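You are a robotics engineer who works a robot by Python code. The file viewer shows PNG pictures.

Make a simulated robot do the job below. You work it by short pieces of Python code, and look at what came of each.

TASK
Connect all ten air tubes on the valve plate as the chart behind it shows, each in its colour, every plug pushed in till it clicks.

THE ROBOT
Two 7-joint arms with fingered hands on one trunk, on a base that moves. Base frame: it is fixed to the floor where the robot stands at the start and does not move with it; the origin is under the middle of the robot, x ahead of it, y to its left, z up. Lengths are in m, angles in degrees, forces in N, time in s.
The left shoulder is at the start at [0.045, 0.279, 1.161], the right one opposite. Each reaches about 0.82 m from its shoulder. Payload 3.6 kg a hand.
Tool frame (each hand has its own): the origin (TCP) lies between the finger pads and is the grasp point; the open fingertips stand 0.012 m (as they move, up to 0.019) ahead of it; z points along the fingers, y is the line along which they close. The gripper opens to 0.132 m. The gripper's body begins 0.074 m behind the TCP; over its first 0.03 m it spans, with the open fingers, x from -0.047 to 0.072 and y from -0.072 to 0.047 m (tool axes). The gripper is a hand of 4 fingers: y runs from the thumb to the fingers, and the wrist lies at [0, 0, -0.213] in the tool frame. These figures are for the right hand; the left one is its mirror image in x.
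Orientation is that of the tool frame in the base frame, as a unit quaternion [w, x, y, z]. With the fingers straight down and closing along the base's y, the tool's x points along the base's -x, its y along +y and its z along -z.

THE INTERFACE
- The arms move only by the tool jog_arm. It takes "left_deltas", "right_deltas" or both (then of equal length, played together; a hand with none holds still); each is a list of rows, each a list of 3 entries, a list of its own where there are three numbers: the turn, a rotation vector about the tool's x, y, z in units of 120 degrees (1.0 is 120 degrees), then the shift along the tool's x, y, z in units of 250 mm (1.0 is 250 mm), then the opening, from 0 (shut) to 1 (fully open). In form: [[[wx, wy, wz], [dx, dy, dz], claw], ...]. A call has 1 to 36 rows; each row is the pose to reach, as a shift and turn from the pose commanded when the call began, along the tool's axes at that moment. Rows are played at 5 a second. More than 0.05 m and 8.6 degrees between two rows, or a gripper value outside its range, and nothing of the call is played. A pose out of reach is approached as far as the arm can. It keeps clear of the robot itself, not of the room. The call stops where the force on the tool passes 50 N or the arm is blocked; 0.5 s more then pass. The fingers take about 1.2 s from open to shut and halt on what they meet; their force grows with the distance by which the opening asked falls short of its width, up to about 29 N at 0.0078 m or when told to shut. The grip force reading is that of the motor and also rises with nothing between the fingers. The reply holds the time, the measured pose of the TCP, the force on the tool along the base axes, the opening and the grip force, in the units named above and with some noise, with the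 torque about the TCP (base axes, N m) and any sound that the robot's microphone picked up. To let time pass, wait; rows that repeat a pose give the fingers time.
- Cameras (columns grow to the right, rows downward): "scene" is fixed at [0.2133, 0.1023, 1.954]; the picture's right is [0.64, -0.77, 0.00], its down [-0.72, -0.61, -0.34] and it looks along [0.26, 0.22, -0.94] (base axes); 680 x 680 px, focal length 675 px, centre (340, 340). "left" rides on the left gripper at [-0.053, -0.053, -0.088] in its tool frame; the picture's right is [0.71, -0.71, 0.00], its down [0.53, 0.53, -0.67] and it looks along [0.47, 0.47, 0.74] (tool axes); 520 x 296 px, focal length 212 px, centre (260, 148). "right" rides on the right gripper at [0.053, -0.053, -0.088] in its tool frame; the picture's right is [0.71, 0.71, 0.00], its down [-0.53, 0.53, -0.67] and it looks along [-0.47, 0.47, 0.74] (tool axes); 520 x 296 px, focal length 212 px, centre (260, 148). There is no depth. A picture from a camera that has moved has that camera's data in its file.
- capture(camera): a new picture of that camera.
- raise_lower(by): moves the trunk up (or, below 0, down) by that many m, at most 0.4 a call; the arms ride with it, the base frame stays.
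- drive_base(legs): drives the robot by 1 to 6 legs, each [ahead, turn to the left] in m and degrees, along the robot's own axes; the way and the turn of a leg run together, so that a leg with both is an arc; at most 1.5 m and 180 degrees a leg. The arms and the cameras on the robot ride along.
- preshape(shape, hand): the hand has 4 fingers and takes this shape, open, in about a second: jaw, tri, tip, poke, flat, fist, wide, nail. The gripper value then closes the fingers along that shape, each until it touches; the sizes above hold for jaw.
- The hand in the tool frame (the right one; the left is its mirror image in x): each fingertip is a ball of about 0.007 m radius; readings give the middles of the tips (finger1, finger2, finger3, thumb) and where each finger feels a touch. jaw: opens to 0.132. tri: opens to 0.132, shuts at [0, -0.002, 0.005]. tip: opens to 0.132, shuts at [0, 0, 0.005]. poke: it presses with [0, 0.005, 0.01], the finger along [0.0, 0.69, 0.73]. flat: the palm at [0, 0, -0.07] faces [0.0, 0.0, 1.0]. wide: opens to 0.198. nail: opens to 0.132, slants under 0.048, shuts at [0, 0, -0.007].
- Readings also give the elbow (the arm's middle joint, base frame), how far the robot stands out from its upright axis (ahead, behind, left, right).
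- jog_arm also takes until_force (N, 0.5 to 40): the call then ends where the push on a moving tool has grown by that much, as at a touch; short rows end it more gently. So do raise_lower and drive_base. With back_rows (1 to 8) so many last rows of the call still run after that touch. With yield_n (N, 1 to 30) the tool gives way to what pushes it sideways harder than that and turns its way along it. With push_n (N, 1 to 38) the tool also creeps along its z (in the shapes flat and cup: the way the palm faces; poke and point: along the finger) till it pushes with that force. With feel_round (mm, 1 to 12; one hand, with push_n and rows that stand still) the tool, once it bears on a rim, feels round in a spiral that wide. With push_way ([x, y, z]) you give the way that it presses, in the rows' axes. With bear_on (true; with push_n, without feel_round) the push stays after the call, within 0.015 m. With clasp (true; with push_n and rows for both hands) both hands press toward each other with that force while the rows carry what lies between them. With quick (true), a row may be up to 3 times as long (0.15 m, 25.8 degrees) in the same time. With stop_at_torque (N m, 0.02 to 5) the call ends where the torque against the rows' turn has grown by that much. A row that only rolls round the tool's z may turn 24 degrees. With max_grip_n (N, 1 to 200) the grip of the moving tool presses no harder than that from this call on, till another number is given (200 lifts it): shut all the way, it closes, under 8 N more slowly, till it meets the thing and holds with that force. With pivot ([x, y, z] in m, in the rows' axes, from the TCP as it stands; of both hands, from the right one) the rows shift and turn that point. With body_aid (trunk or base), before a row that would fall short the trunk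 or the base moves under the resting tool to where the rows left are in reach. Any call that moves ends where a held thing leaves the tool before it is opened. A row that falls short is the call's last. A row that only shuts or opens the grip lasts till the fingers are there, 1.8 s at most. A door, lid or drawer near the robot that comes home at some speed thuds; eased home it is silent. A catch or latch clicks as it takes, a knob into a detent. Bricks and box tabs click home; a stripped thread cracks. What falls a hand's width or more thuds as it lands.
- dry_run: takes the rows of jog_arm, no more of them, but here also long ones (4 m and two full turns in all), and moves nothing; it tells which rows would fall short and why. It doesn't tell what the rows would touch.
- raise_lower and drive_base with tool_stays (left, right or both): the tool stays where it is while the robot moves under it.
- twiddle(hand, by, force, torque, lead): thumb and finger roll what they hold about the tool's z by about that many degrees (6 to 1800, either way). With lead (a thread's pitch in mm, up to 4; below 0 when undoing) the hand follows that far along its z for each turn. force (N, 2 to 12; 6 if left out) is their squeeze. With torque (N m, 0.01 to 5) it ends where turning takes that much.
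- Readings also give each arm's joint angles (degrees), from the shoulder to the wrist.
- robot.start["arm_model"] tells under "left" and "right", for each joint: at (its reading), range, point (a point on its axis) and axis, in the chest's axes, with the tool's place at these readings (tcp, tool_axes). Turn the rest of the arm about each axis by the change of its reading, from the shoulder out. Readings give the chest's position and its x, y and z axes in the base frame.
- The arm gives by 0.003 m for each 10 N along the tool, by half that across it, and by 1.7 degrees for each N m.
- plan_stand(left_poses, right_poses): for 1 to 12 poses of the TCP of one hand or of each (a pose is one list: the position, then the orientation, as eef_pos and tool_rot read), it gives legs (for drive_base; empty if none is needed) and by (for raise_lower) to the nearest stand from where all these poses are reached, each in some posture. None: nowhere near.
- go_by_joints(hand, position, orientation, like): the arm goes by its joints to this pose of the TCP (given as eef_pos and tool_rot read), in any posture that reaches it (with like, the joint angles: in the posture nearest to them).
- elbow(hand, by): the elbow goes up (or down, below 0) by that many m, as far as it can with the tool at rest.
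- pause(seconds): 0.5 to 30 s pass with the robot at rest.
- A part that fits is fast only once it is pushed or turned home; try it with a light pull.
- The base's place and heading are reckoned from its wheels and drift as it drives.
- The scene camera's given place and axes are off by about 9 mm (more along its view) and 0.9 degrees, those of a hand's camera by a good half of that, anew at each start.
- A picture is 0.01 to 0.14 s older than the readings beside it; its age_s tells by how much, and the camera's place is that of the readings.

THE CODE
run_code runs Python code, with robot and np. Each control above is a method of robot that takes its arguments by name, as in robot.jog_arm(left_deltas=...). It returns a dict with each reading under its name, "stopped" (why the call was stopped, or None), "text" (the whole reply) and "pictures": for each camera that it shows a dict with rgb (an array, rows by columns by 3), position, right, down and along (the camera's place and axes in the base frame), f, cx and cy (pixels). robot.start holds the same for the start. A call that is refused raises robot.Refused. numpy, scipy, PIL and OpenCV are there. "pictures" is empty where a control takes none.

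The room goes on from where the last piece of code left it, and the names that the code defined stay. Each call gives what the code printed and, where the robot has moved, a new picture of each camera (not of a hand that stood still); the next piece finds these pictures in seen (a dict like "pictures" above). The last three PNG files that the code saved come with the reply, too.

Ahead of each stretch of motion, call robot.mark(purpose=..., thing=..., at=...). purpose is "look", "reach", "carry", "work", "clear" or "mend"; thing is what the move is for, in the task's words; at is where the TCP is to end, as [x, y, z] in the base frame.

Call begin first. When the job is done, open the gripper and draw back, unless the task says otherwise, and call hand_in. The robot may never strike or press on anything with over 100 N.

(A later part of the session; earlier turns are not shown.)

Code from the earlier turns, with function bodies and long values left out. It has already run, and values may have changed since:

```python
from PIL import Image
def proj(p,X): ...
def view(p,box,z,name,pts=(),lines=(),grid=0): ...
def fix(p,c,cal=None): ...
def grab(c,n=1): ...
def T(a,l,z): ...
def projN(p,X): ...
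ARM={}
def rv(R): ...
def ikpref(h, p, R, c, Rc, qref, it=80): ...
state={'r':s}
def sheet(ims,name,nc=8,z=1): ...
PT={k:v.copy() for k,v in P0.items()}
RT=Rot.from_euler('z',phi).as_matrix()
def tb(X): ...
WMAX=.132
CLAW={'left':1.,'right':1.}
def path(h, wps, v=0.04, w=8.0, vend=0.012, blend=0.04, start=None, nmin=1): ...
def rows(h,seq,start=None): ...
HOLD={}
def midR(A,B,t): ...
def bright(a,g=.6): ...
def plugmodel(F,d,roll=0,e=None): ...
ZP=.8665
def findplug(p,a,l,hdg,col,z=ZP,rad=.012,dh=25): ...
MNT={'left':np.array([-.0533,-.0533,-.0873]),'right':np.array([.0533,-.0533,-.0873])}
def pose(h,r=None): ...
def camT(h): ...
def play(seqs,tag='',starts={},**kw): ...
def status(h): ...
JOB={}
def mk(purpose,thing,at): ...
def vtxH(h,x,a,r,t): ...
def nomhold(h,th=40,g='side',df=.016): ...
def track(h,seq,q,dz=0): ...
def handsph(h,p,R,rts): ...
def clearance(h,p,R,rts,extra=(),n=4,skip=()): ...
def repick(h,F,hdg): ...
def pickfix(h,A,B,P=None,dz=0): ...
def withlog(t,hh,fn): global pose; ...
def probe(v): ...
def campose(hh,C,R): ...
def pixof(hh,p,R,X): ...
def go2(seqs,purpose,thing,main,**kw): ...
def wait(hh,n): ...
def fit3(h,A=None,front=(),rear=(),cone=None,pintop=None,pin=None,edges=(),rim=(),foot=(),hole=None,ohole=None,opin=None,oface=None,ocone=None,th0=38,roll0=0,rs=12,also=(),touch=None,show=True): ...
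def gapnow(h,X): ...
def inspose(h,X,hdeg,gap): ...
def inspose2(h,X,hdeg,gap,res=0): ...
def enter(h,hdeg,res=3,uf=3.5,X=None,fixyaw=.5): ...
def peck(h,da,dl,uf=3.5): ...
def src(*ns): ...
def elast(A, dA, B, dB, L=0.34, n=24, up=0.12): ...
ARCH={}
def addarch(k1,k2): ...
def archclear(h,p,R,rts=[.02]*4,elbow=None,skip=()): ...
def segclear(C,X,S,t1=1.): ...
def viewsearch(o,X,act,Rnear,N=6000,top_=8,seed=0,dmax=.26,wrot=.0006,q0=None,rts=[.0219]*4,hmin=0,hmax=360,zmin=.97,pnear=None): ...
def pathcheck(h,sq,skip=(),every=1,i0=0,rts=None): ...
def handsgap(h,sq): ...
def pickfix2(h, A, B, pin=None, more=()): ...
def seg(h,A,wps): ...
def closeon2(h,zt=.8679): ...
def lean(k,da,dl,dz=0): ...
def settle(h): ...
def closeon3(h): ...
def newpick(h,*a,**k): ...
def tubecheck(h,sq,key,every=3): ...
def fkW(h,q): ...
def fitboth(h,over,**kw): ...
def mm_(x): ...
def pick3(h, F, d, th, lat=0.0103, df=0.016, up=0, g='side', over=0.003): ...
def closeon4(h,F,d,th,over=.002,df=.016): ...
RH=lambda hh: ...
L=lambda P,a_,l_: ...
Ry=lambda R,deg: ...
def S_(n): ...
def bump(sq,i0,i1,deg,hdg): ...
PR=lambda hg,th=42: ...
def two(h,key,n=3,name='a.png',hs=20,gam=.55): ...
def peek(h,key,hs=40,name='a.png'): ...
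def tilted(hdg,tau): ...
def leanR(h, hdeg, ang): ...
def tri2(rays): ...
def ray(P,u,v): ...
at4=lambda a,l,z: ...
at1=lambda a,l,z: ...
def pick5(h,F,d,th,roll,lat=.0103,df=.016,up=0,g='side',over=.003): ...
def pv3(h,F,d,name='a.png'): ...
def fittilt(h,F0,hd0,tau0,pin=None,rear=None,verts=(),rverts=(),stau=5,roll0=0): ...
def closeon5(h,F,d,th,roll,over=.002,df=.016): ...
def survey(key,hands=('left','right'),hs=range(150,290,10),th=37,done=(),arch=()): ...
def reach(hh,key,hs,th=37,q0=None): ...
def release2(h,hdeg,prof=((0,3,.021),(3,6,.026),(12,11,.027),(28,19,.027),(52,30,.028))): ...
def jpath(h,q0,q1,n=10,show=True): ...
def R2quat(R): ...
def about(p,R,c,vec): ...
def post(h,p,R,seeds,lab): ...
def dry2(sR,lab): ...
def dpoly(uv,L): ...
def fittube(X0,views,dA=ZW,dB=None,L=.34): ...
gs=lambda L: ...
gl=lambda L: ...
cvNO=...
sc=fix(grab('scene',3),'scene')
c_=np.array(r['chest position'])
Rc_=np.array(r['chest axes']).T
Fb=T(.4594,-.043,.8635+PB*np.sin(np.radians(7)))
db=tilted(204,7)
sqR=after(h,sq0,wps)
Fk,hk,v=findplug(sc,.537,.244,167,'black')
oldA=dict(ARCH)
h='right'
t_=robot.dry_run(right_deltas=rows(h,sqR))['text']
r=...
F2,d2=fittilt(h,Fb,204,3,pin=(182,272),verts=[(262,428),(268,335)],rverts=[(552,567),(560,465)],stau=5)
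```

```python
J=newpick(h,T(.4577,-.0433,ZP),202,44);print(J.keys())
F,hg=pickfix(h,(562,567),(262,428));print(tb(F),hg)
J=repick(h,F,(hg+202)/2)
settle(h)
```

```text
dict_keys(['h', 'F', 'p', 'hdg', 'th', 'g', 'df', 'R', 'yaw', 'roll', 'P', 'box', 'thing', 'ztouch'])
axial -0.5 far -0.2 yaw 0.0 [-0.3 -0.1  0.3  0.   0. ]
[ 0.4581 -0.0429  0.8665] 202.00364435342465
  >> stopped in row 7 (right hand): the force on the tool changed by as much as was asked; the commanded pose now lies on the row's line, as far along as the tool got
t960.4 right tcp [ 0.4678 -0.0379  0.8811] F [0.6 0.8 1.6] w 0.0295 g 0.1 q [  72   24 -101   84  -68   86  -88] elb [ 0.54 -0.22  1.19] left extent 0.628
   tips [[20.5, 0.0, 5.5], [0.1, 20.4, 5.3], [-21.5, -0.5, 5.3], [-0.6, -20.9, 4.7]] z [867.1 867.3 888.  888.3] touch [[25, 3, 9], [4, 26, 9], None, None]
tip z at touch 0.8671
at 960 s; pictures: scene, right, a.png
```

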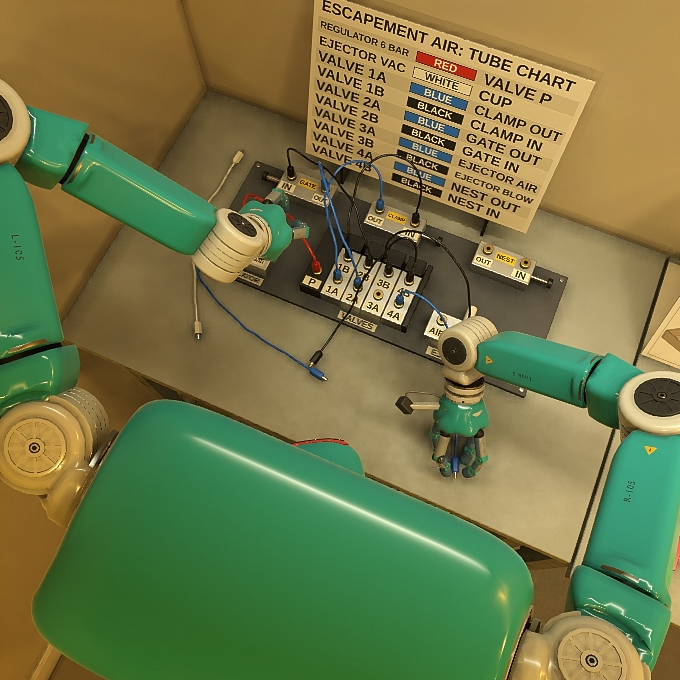

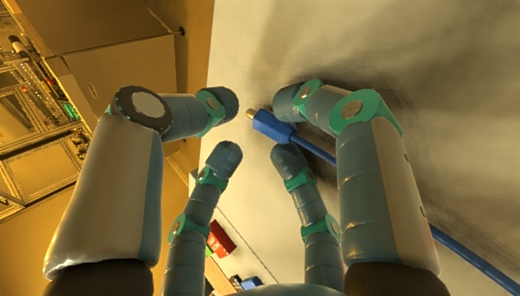

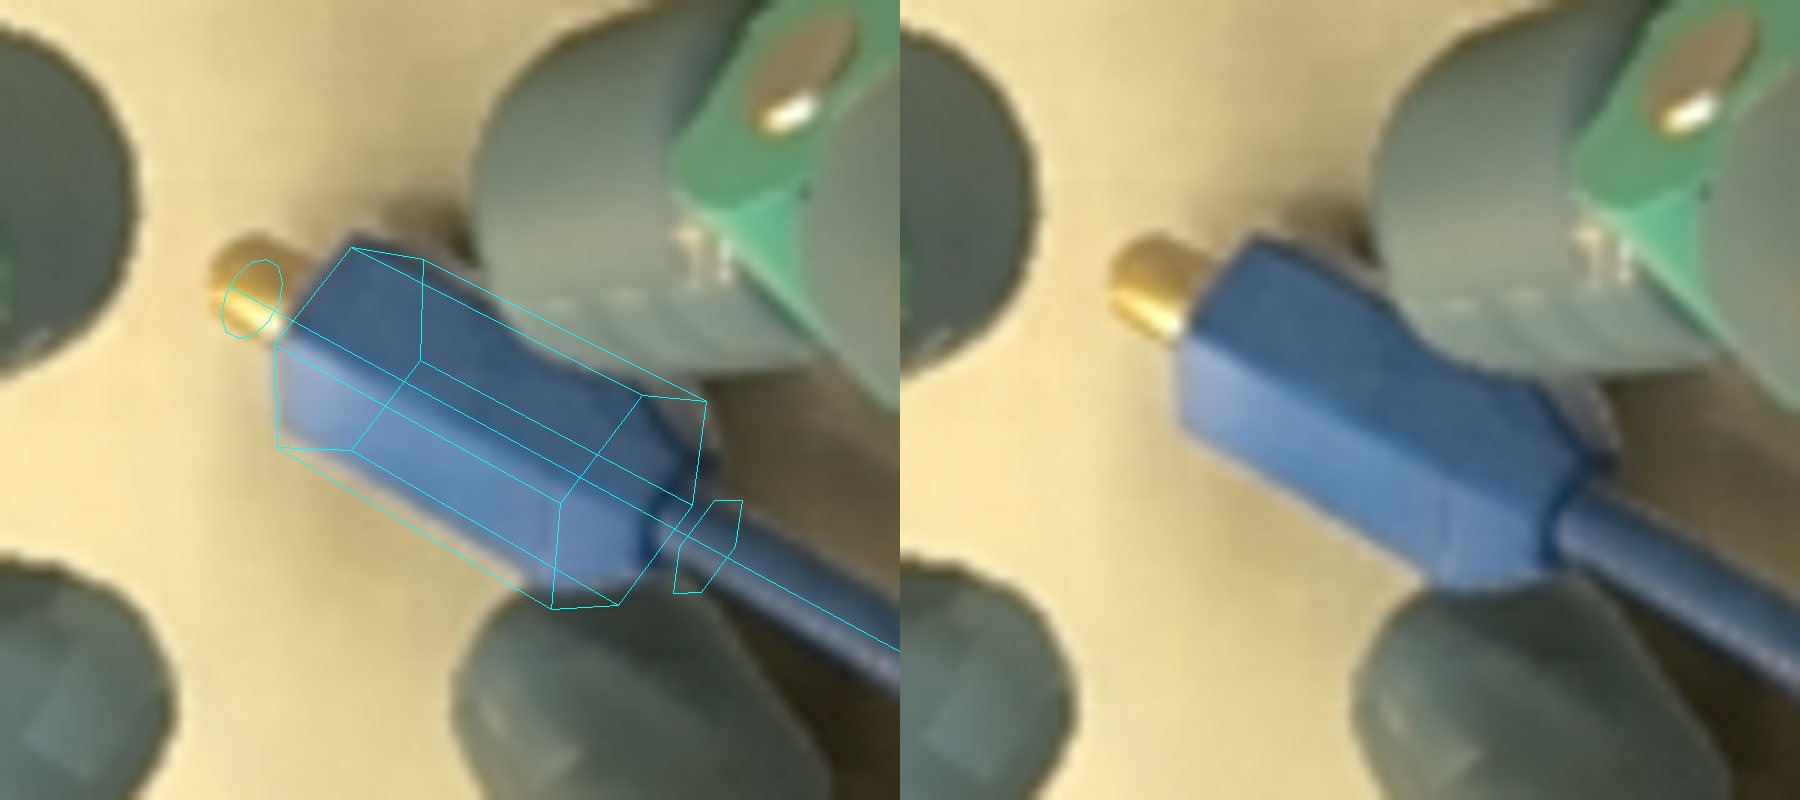

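```python
F,hg=pickfix(h,(552,590),(280,430));print(tb(F),hg)
J=repick(h,F,hg)
r=closeon3(h)
```

```text
axial -0.4 far -1.4 yaw -0.5 [-0.1 -0.   0.1 -0.  -0. ]
[ 0.4579 -0.0415  0.8665] 201.54869438765672
t971.4 right tcp [ 0.4692 -0.0366  0.8793] F [-0.2  0.2  1. ] w 0.0194 g 6.9 q [  72   23 -101   84  -68   86  -88] elb [ 0.54 -0.22  1.19] left extent 0.628
   tips [[13.7, -0.4, 4.1], [-0.2, 15.2, 4.5], [-6.9, -0.1, 0.4], [-0.5, -9.6, 3.1]] z [869.9 868.7 882.5 882. ] touch [[12, 4, 6], [4, 12, 5], None, None]
at 973 s; pictures: scene, right, a.png
```

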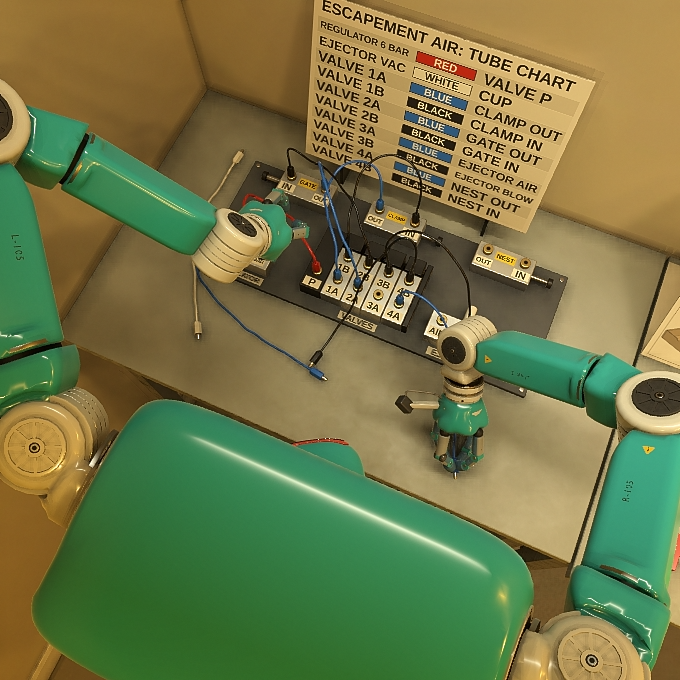

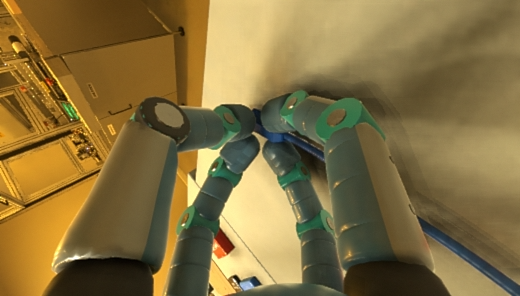

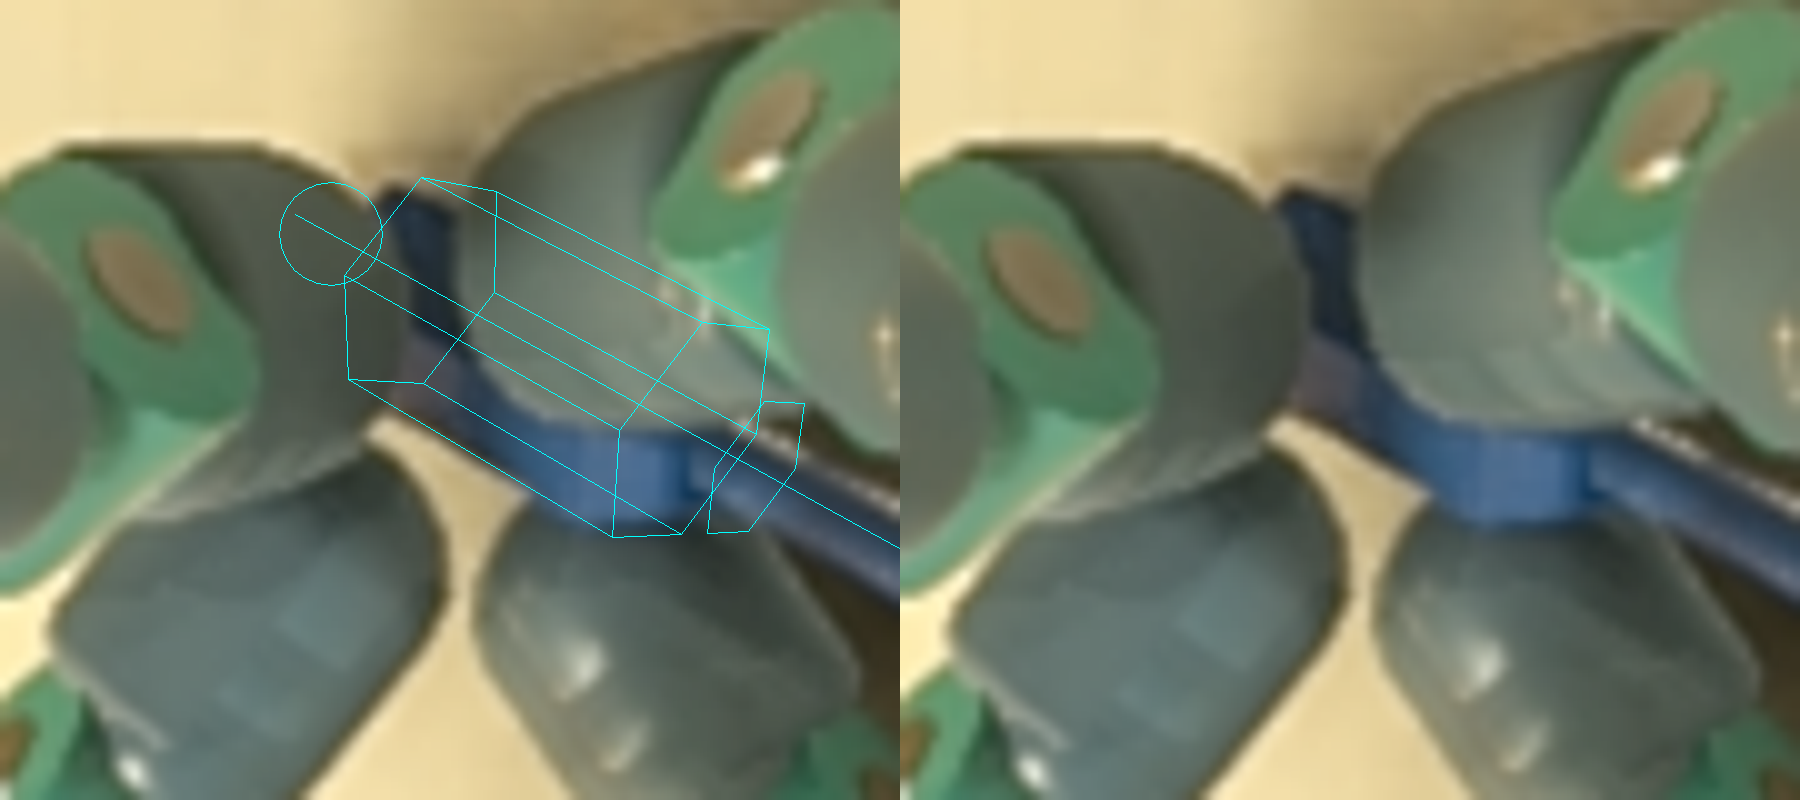

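```python
h='right';HOLD[h]=nomhold(h,37);HOLD[h]['x'][4]=0
ARCH.pop(('A4','tr'),None)
print((ARCH['B3','BLOW']@RT).round(3)[::2]);print((ARCH['B4','tr']@RT).round(3)[::3])
pH,RH=inspose2(h,PT['NO'],226,.008,6)
p0,R0=pose(h)
wps=[(T(.482,-.034,.915),PR(205,36),0),(T(.55,-.02,1.0),PR(218,18),0),(T(.64,.005,1.08),PR(233,6),0),(T(.73,.025,1.10),PR(242,-8),0),(T(.80,.033,1.06),PR(236,-28),0),(pH+T(0,0,.035),midR(RH,PR(230,-40),.3),0),(pH,RH,0)]
sq=path(h,wps,v=.035,w=7)
Q,E,EL,M=track(h,sq,np.array(state['r'][h+'_joint angles']))
for i in range(0,len(sq),2):print(i,tb(sq[i][0]).round(3),Q[i].round(),E[i].round(4),EL[i].round(2),archclear(h,*sq[i][:2],[.013,.013,.004,.006],T(*EL[i]))[:2])
pathcheck(h,sq,skip=('NO',),i0=2);handsgap(h,sq);tubecheck(h,sq,'A4',2)
```

```text
[[0.727 0.185 0.93 ]
 [0.73  0.191 0.957]
 [0.737 0.193 0.985]
 [0.744 0.183 1.01 ]
 [0.747 0.164 1.031]
 [0.742 0.139 1.044]
 [0.734 0.113 1.049]
 [0.725 0.088 1.04 ]
 [0.714 0.065 1.027]
 [0.701 0.048 1.008]
 [0.689 0.037 0.985]
 [0.681 0.031 0.958]
 [0.68  0.029 0.93 ]]
[[0.727 0.147 0.93 ]
 [0.755 0.155 0.961]
 [0.743 0.175 0.995]
 [0.705 0.188 0.996]
 [0.697 0.209 0.96 ]
 [0.673 0.217 0.925]
 [0.638 0.222 0.901]
 [0.601 0.232 0.881]
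 [0.56  0.24  0.868]]
0 [ 0.476 -0.035  0.899] [  75.   25. -101.   89.  -69.   84.  -86.] 0.0 [ 0.54 -0.22  1.21] [('B3-BLOW', 71, 'palm'), ('B4-tr', 163, 'palm')]
2 [ 0.513 -0.028  0.953] [  85.   30. -100.   98.  -72.   80.  -88.] 0.0 [ 0.55 -0.23  1.28] [('B3-BLOW', 107, 'palm'), ('B4-tr', 197, 'palm')]
4 [ 0.557 -0.018  1.006] [ 94.  34. -99. 101. -74.  77. -94.] 0.0 [ 0.55 -0.23  1.33] [('B3-BLOW', 98, 'f2.2.0'), ('B4-tr', 202, 'f1.2.0')]
6 [ 0.607 -0.004  1.051] [ 100.   35.  -98.   97.  -72.   77. -108.] 0.0 [ 0.54 -0.23  1.36] [('B3-BLOW', 83, 'f2.1.2'), ('B4-tr', 182, 'f1.2.0')]
8 [0.665 0.01  1.085] [ 102.   36.  -97.   88.  -71.   74. -123.] 0.0 [ 0.54 -0.23  1.38] [('B3-BLOW', 72, 'f2.0.0'), ('B4-tr', 170, 'f1.1.0')]
10 [0.731 0.025 1.096] [ 101.   35.  -95.   77.  -70.   67. -138.] 0.0 [ 0.54 -0.23  1.37] [('B3-BLOW', 63, 'f1.0.0'), ('B4-tr', 159, 'f1.1.0')]
12 [0.78  0.031 1.072] [  95.   36.  -95.   74.  -73.   52. -141.] 0.0 [ 0.55 -0.24  1.34] [('B3-BLOW', 63, 'f1.1.0'), ('B4-tr', 143, 'f1.0.5')]
14 [0.811 0.034 1.025] [  87.   36.  -95.   73.  -81.   34. -135.] 0.0 [ 0.55 -0.26  1.3 ] [('B3-BLOW', 55, 'cam'), ('B4-tr', 124, 'f1.1.0')]
16 [0.826 0.035 0.971] [  79.   34.  -96.   71.  -97.   19. -122.] 0.0 [ 0.54 -0.26  1.25] [('B3-BLOW', 9, 'cam'), ('B4-tr', 112, 'f1.1.5')]
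18 [0.827 0.035 0.94 ] [  75.   32.  -96.   68. -105.   15. -116.] 0.0 [ 0.54 -0.26  1.22] [('B3-BLOW', 5, 'cam'), ('B4-tr', 105, 'f1.2.0')]
right 19 rows; err 0.0000 margin 31 elbow l -0.26..-0.22 [(4, 'B3-BLOW', 'cam', 17), (25.0, 'nest', 'f4.1.0', 18), (26.0, 'NI', 'f3.2.0', 18), (29.6, 'chart', 'f2.2.0', 16), (77.5, 'table', 'f2.0.0', 2), (98.6, 'ejector', 'f2.2.0', 2)]
other hand 0.218
0 [ 0.476 -0.035  0.899] span 0.266 len 0.340 min radius 0.070 top 0.996 [('REG-P', 153), ('A1-CO', 114), ('B1-CI', 123), ('A2-GO', 76), ('B2-GI', 88), ('B3-BLOW', 59), ('B4-tr', 46)]
2 [ 0.513 -0.028  0.953] span 0.229 len 0.340 min radius 0.070 top 1.038 [('REG-P', 153), ('A1-CO', 114), ('B1-CI', 123), ('A2-GO', 76), ('B2-GI', 88), ('B3-BLOW', 59), ('B4-tr', 46)]
4 [ 0.557 -0.018  1.006] span 0.203 len 0.340 min radius 0.064 top 1.075 [('REG-P', 152), ('A1-CO', 114), ('B1-CI', 122), ('A2-GO', 76), ('B2-GI', 88), ('B3-BLOW', 51), ('B4-tr', 42)]
6 [ 0.607 -0.004  1.051] span 0.191 len 0.340 min radius 0.062 top 1.102 [('REG-P', 145), ('A1-CO', 112), ('B1-CI', 113), ('A2-GO', 74), ('B2-GI', 85), ('B3-BLOW', 46), ('B4-tr', 31)]
8 [0.665 0.01  1.085] span 0.195 len 0.340 min radius 0.064 top 1.123 [('REG-P', 138), ('A1-CO', 107), ('B1-CI', 102), ('A2-GO', 69), ('B2-GI', 82), ('B3-BLOW', 48), ('B4-tr', 25)]
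10 [0.731 0.025 1.096] span 0.206 len 0.340 min radius 0.068 top 1.132 [('REG-P', 139), ('A1-CO', 108), ('B1-CI', 103), ('A2-GO', 71), ('B2-GI', 85), ('B3-BLOW', 53), ('B4-tr', 29)]
12 [0.78  0.031 1.072] span 0.208 len 0.340 min radius 0.068 top 1.123 [('REG-P', 148), ('A1-CO', 113), ('B1-CI', 114), ('A2-GO', 75), ('B2-GI', 88), ('B3-BLOW', 48), ('B4-tr', 36)]
14 [0.811 0.034 1.025] span 0.201 len 0.340 min radius 0.073 top 1.103 [('REG-P', 152), ('A1-CO', 114), ('B1-CI', 123), ('A2-GO', 76), ('B2-GI', 88), ('B3-BLOW', 35), ('B4-tr', 42)]
16 [0.826 0.035 0.971] span 0.192 len 0.340 min radius 0.080 top 1.076 [('REG-P', 153), ('A1-CO', 114), ('B1-CI', 123), ('A2-GO', 76), ('B2-GI', 88), ('B3-BLOW', 17), ('B4-tr', 46)]
18 [0.827 0.035 0.94 ] span 0.187 len 0.340 min radius 0.080 top 1.061 [('REG-P', 153), ('A1-CO', 114), ('B1-CI', 123), ('A2-GO', 76), ('B2-GI', 88), ('B3-BLOW', 9), ('B4-tr', 46)]
at 975 s; pictures: none, as the robot has not moved
```

```python
sqR=sq
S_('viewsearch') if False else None
addarch('A4','NO')
def camof(h,p,R):
    return p+R@MNT[h]
pl,Rl=pose('left')
for i,(p,R) in enumerate(cvNO):
    C=camof('left',p,R);v=tb(C-PT['NO']);v2=tb(C-PT['NI'])
    q,e,P_=ikpref('left',p,R,c_,Rc_,np.array(state['r']['left_joint angles']),80)
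    So=handsph('right',pH,RH,[.013]*4);S=handsph('left',p,R,[.022]*4)
    g=min(np.linalg.norm(a[1]-b[1])-a[2]-b[2] for a in S for b in So)
    print(i,tb(p).round(3),'cam',tb(C).round(3),'az %.0f el %.0f d %.3f'%(np.degrees(np.arctan2(v[1],v[0])),np.degrees(np.arcsin(v[2]/np.linalg.norm(v))),np.linalg.norm(v)),'z',tb(R[:,2]).round(2),q.round(),'elb',tb(P_[3]).round(2),archclear('left',p,R,[.022]*4,P_[3])[:2],'gap %.3f'%g,'turn %.0f'%np.degrees(np.linalg.norm(rv(Rl.T@R))))
print(tb(camof('right',pH,RH)))
```

```text
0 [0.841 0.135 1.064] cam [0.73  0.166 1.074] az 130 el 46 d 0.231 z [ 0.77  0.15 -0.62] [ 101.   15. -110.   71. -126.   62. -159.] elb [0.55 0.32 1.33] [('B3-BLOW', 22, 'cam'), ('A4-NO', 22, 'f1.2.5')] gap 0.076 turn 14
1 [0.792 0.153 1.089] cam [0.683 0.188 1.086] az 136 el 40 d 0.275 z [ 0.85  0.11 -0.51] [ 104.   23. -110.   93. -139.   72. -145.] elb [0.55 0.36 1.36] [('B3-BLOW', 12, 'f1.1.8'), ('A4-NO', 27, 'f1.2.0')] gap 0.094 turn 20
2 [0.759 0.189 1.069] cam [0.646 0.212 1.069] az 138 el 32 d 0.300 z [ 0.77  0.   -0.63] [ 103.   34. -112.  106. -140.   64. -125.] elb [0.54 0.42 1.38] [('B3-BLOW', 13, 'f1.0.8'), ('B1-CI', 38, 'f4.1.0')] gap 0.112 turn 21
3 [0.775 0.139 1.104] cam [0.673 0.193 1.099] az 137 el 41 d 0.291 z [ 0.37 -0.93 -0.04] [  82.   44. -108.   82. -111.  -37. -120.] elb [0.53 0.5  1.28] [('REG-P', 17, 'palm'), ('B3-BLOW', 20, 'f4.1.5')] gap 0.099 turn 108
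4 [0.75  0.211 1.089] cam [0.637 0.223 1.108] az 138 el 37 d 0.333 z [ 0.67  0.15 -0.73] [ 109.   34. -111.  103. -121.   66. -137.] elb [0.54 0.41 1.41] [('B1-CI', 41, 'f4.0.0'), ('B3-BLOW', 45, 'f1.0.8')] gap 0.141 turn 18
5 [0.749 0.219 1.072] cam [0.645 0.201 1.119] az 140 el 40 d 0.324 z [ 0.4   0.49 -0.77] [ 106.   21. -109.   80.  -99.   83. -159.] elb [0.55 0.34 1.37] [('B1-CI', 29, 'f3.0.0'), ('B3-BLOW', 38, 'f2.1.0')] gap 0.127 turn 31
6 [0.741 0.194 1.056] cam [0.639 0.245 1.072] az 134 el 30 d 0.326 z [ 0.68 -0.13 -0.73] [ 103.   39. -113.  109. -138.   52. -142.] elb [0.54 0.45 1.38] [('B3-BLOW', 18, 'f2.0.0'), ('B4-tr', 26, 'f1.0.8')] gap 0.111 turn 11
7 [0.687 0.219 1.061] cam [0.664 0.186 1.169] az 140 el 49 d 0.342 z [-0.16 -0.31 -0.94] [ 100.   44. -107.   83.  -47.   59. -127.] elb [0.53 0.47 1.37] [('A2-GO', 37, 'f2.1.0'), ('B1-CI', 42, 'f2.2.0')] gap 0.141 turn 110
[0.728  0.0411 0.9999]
at 975 s; pictures: none, as the robot has not moved
```

```python
pv_,Rv_=cvNO[1];pv_=pv_+T(0,.004,.010)
sqL=path('left',[(T(.715,.275,1.125),midR(Rl,Rv_,.5),None),(pv_+T(-.015,.025,.018),Rv_,None),(pv_,Rv_,None)],v=.035)
pathcheck('left',sqL)
nL=len(sqL);print(nL,len(sqR))
n0=len(sqR)-nL+1
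sqL2=[(pl,Rl,CLAW['left']*WMAX)]*n0+sqL
sqR2=sqR+[sqR[-1]]*(len(sqL2)-len(sqR))
for i in range(0,len(sqL2),2):
    So=handsph('right',*sqR2[i][:2],[.013]*4);S=handsph('left',*sqL2[i][:2],[.022]*4)
    print(i,round(min(np.linalg.norm(a[1]-b[1])-a[2]-b[2] for a in S for b in So),3),end='; ')
```

```text
left 9 rows; err 0.0000 margin 13 elbow l 0.36..0.54 [(21, 'REG-P', 'f4.0.0', 0), (22, 'B3-BLOW', 'f1.1.8', 8), (36, 'A4-NO', 'f1.2.0', 8), (44, 'A1-CO', 'f2.0.0', 0), (54, 'B1-CI', 'f4.1.0', 8), (62, 'A2-GO', 'f2.0.0', 1)]
9 19
0 0.229; 2 0.228; 4 0.23; 6 0.219; 8 0.221; 10 0.229; 12 0.19; 14 0.146; 16 0.125; 18 0.113;
at 975 s; pictures: none, as the robot has not moved
```

```python
ARCH.pop(('A4','NO'))
r=go2({'right':sqR2,'left':sqL2},'carry','blue tube, plug to NEST OUT','right',max_grip_n=9)
status('left')
if r: two('right','NO',n=4,hs=24)
```

```text
right rows 20 err 0.0 margins [68. 48. 46. 43. 59. 31. 31.] elbow l -0.262 -0.222
left rows 20 err 0.0 margins [57. 48. 25. 12. 24. 43. 23.] elbow l 0.364 0.552
hands apart 0.113
t981.2 right tcp [0.8269 0.033  0.9386] F [-1.   0.2  0.3] w 0.0186 g 9.1 q [  66   32  -79   69 -111   25 -124] elb [ 0.52 -0.27  1.18] left extent 0.442
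   tips [[10.8, 0.4, 2.3], [0.0, 14.7, 4.5], [-5.8, -0.1, -0.5], [0.2, -8.7, 2.1]] z [942.9 943.1 935.9 932.8] touch [[10, 4, 6], [3, 12, 7], None, None]
t981.2 left tcp [0.7917 0.1565 1.0987] F [ 0.   0.8 -0.5] w 0.03 g 0.1 q [ 107   24 -112   95 -137   71 -144] elb [0.54 0.36 1.38] left extent 0.442
   tips [[-22.0, -0.6, 5.2], [-0.1, 20.5, 5.9], [21.4, 0.8, 5.0], [0.1, -20.7, 4.7]] z [1077.2 1096.6 1114.5 1095.3] touch []
at 984 s; pictures: scene, right, left, a.png
```

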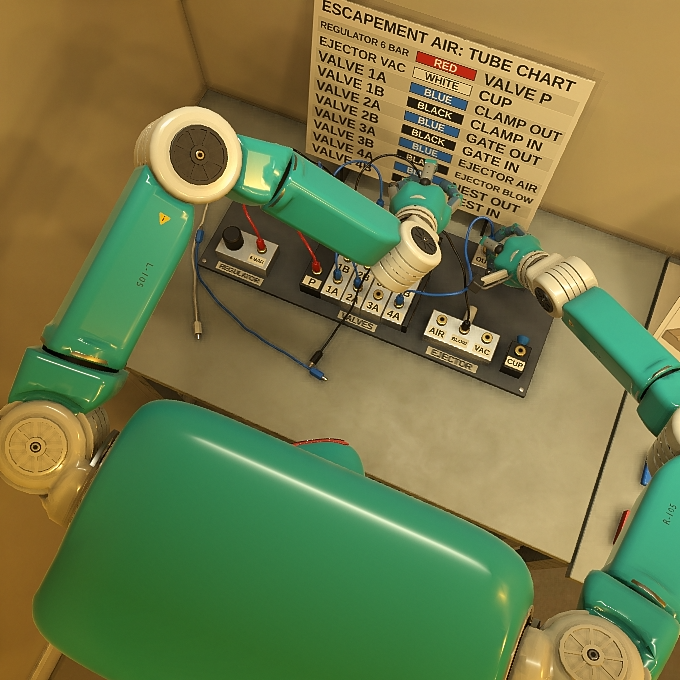

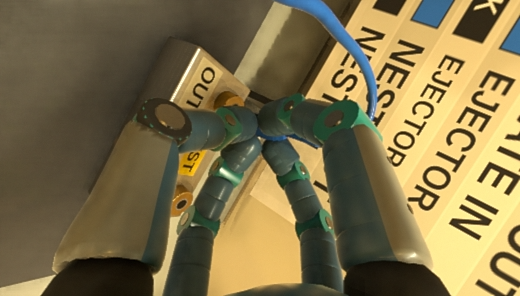

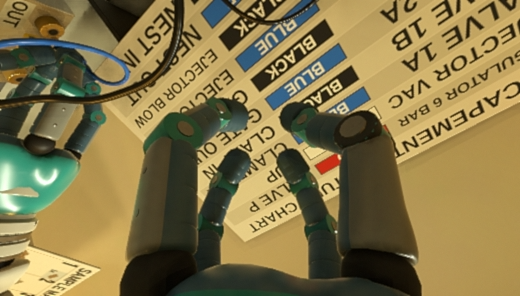

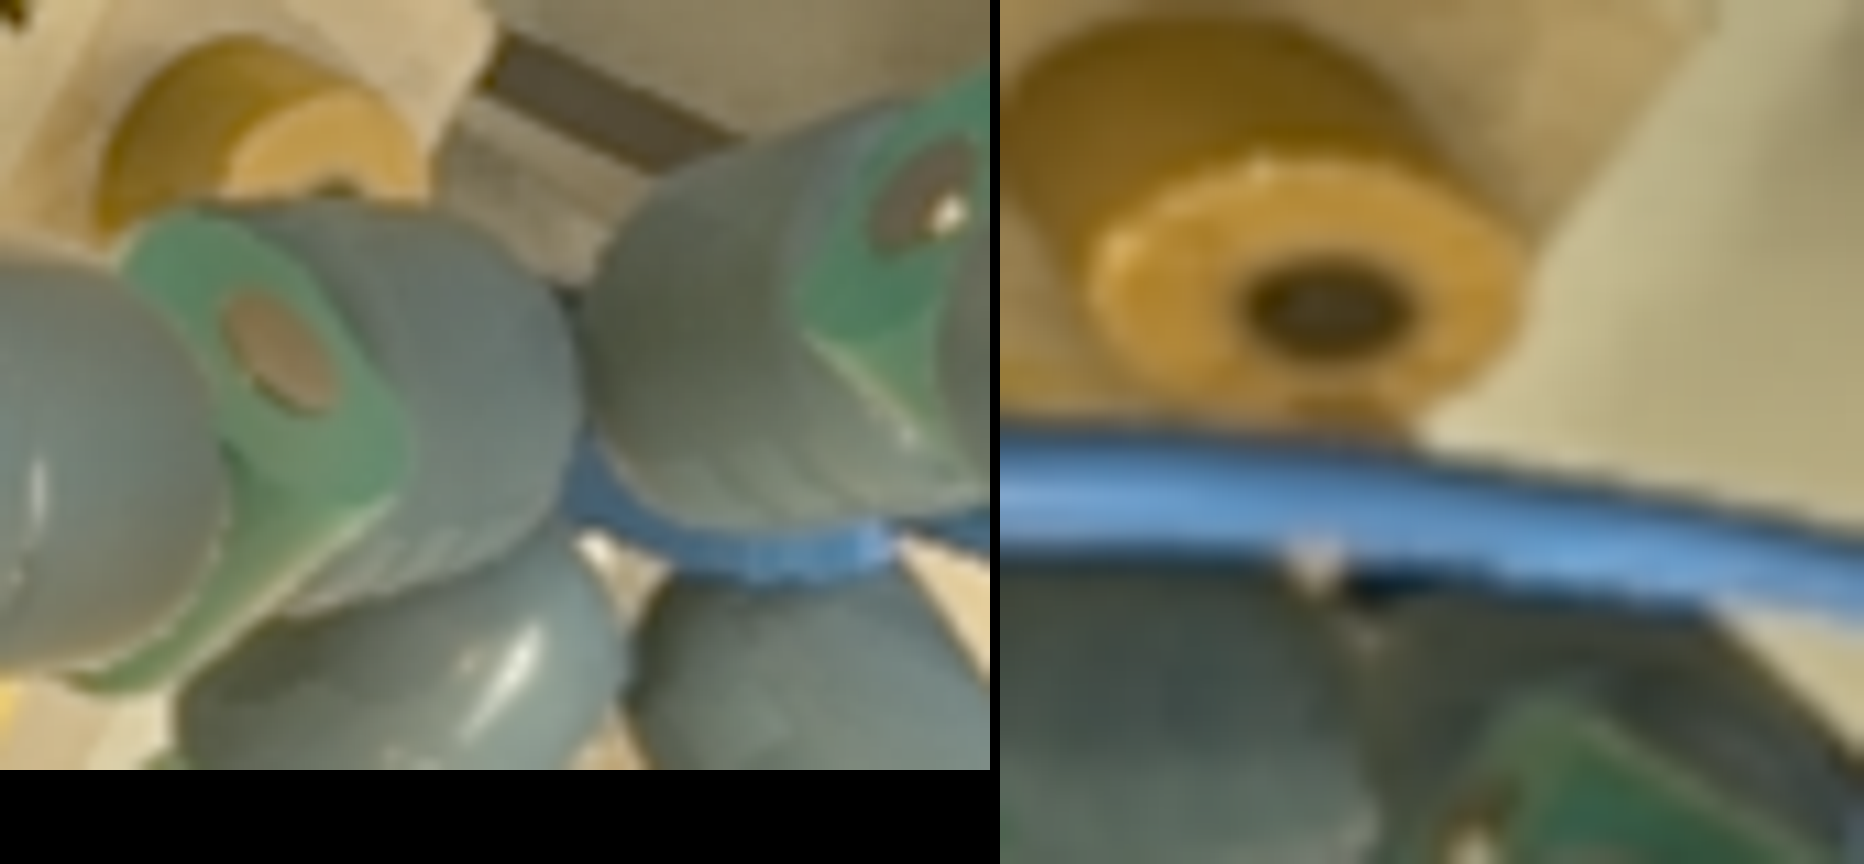

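```python
sc=fix(grab('scene',3),'scene');Po=JOB[h]['Po'];P=JOB[h]['PP']
view(dict(rgb=bright(np.asarray(sc['rgb']),.75)),(380,180,560,360),6,'a.png')
view(dict(rgb=bright(np.asarray(Po['rgb']),.7)),(0,0,200,160),6,'b.png')
view(dict(rgb=bright(np.asarray(P['rgb']),.7)),(160,0,420,200),5,'c.png')
```

```text
at 986 s; pictures: a.png, b.png, c.png
```

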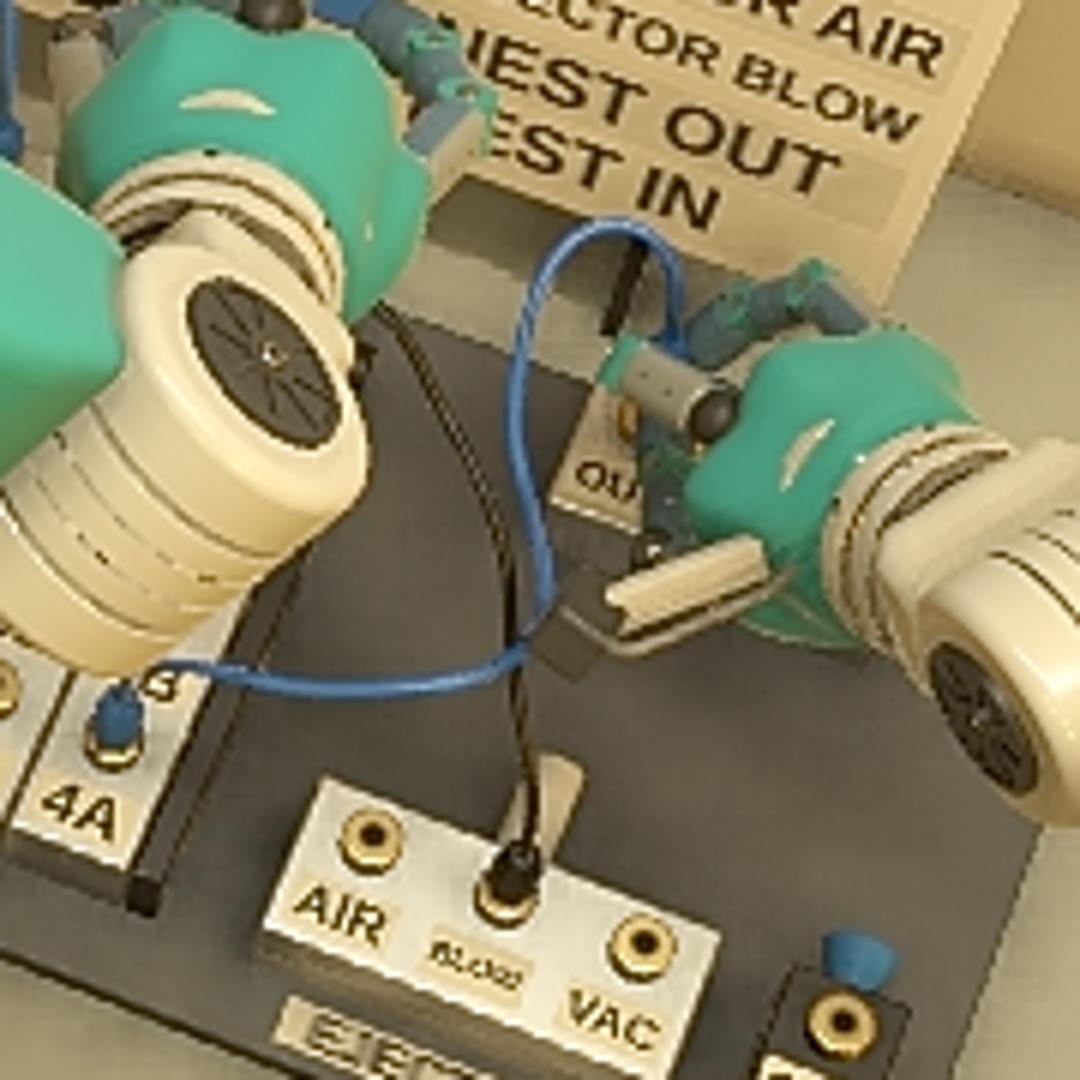

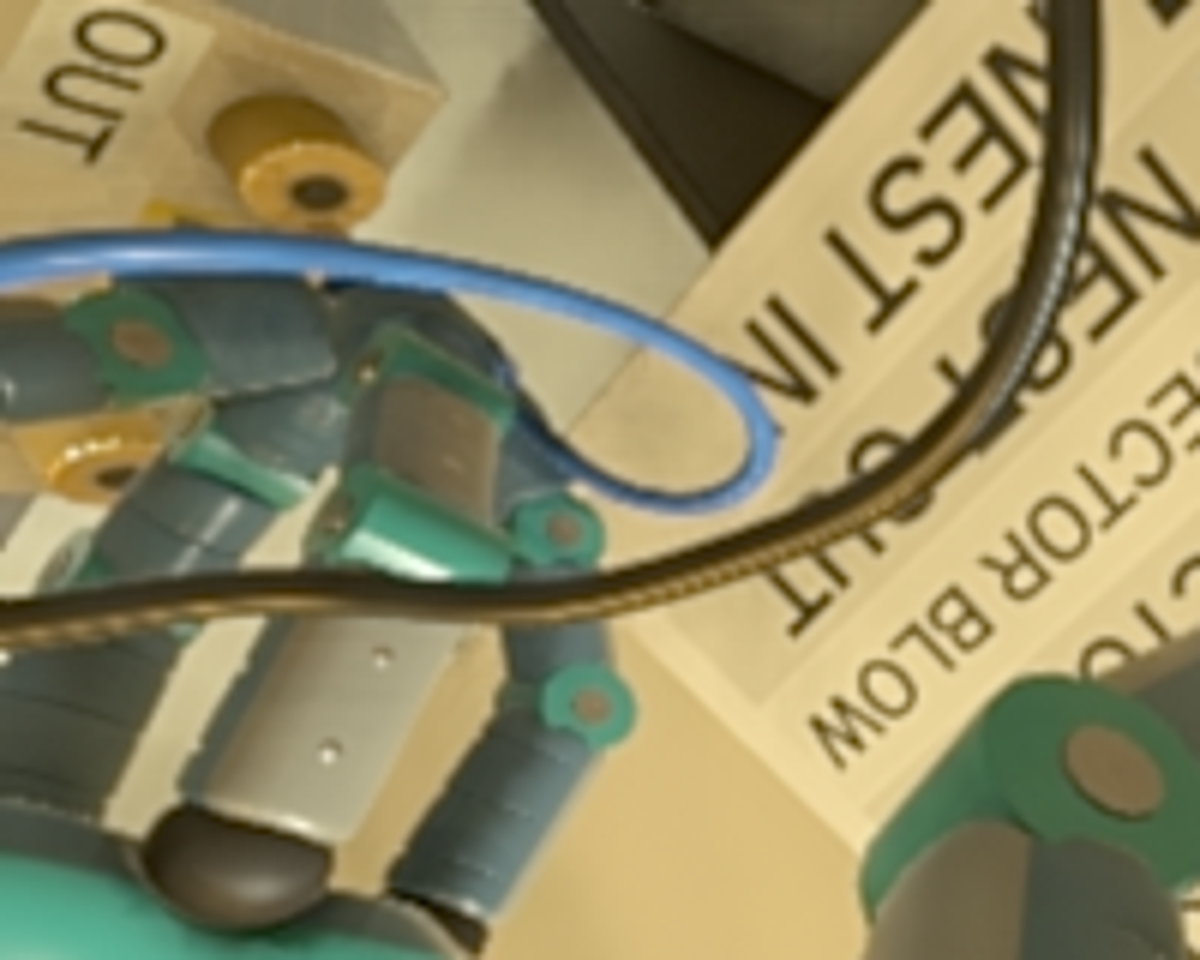

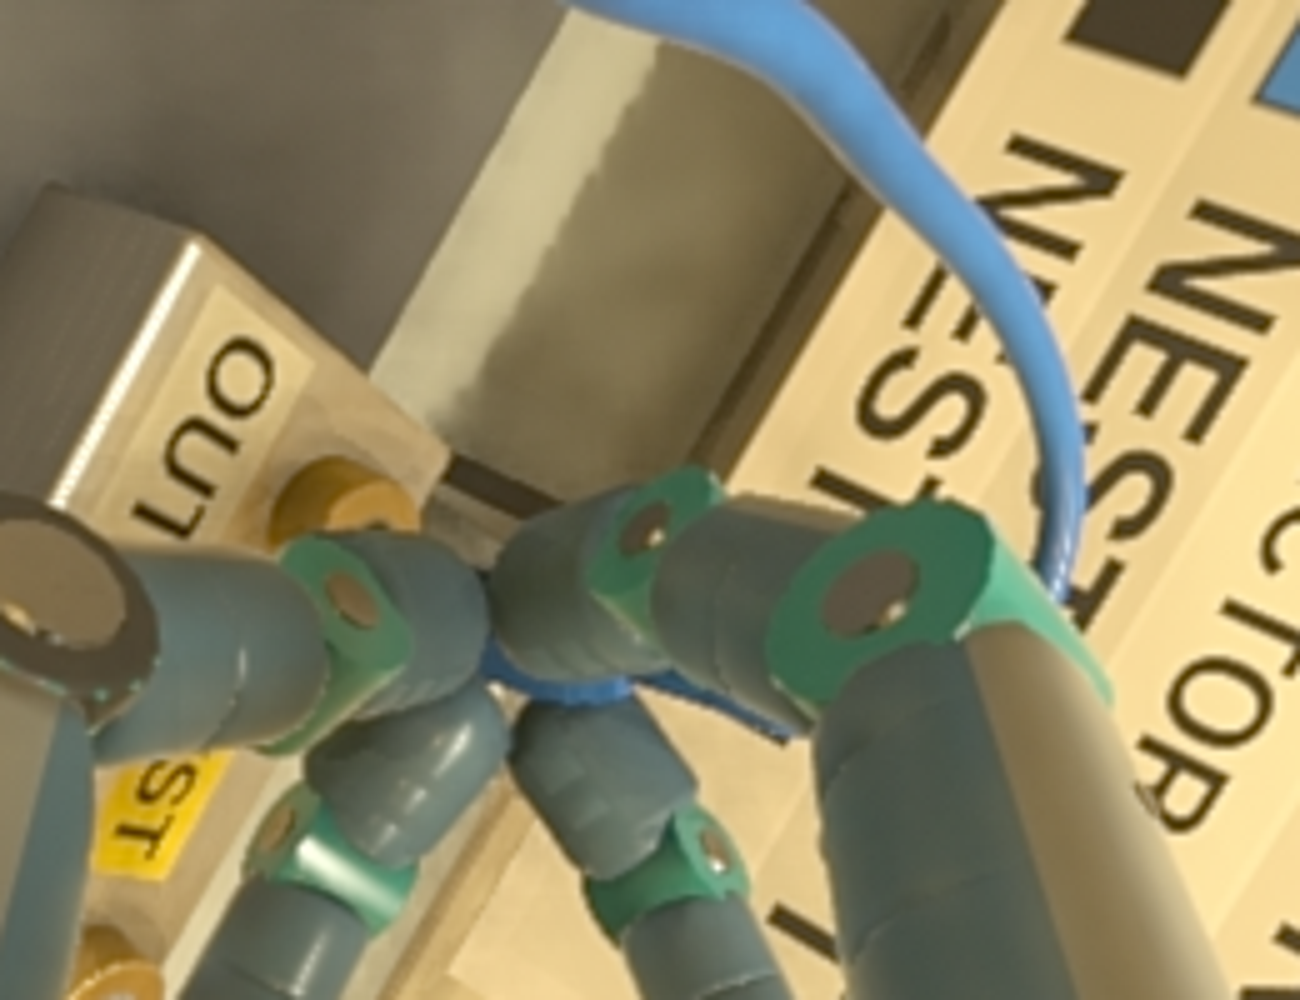

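```python
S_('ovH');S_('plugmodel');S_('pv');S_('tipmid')
import inspect
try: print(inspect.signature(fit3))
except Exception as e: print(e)
ims=[];ims2=[]
p0,R0=pose(h)
for th in (37,25,12):
    Hh=nomhold(h,th);F_,d_=p0+R0@Hh['F'],R0@Hh['d']
    L=plugmodel(F_,d_)+[[F_-d_*.0237,F_-d_*.05]]
    ims.append(view(dict(rgb=bright(np.asarray(P['rgb']),.6)),(225,95,335,165),6,None,lines=[projN(P,np.array(l))[0] for l in L]))
    ims2.append(view(dict(rgb=bright(np.asarray(Po['rgb']),.6)),(25,15,135,95),6,None,lines=[projN(Po,np.array(l))[0] for l in L],pts=[proj(Po,PT['NO'])]))
sheet(ims+ims2,'a.png',3)
```

```text
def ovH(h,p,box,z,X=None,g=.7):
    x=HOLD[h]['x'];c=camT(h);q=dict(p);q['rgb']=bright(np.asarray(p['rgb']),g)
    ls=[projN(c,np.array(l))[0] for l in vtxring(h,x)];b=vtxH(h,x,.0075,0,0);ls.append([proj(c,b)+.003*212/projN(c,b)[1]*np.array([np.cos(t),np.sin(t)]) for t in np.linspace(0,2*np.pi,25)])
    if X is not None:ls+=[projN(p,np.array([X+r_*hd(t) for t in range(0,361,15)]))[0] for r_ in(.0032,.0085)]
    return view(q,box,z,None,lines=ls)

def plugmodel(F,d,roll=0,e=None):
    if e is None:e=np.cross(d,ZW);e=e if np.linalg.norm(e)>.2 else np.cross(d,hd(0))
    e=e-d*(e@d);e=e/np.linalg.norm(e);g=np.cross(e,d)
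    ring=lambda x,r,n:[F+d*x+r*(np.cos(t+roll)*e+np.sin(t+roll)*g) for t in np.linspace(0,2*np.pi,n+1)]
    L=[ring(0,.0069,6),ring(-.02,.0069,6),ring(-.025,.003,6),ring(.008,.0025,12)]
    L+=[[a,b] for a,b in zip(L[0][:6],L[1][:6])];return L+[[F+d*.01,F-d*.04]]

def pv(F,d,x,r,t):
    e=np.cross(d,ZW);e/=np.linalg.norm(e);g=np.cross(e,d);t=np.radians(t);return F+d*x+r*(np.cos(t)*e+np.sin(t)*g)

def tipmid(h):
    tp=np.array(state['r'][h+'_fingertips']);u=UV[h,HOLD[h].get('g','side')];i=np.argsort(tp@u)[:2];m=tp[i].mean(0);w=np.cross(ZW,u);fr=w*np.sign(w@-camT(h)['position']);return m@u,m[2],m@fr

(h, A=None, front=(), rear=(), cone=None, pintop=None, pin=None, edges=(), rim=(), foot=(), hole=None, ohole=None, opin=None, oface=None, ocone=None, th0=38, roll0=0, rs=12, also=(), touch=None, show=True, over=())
at 986 s; pictures: a.png
```

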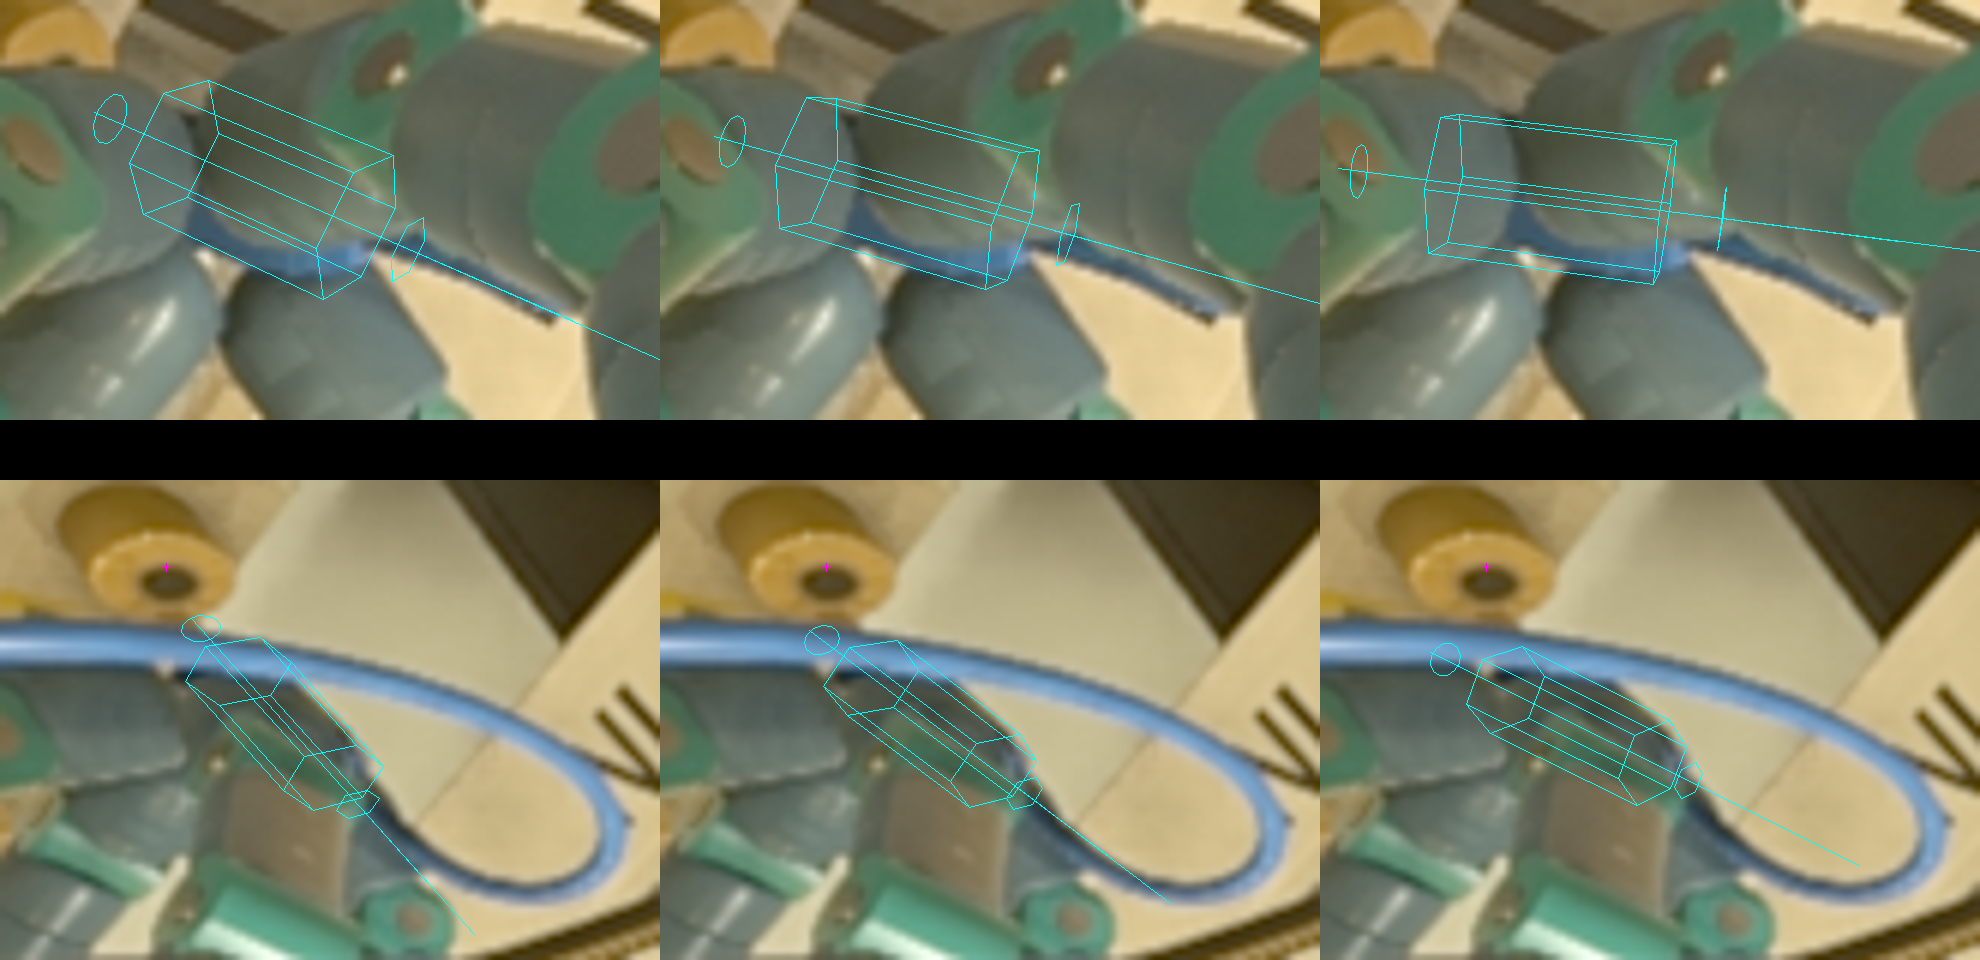

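```python
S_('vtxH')
c=camT(h);bx=JOB[h]['bx']
for t in (0,60,120,180):
    print(t,[((proj(c,vtxH(h,HOLD[h]['x'],ax,.0069,t))-bx[:2])*11).round() for ax in (0,-.0178)])
fit3(h,A=(742,583),edges=[(60,(610,537)),(60,(680,566))],rim=[(222,190),(260,120),(340,88),(400,112),(430,180)],foot=[(100,220),(130,120),(190,52)],ohole=(328,310),th0=36)
```

```text
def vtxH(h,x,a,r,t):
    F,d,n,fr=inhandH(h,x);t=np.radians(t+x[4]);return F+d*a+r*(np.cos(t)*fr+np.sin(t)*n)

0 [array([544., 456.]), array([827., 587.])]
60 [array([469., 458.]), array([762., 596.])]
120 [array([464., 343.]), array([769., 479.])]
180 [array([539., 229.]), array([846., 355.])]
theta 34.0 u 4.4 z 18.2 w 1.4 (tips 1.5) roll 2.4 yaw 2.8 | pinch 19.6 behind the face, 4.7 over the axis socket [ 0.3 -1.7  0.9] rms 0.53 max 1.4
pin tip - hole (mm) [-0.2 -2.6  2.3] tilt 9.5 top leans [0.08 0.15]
at 986 s; pictures: a.png
```

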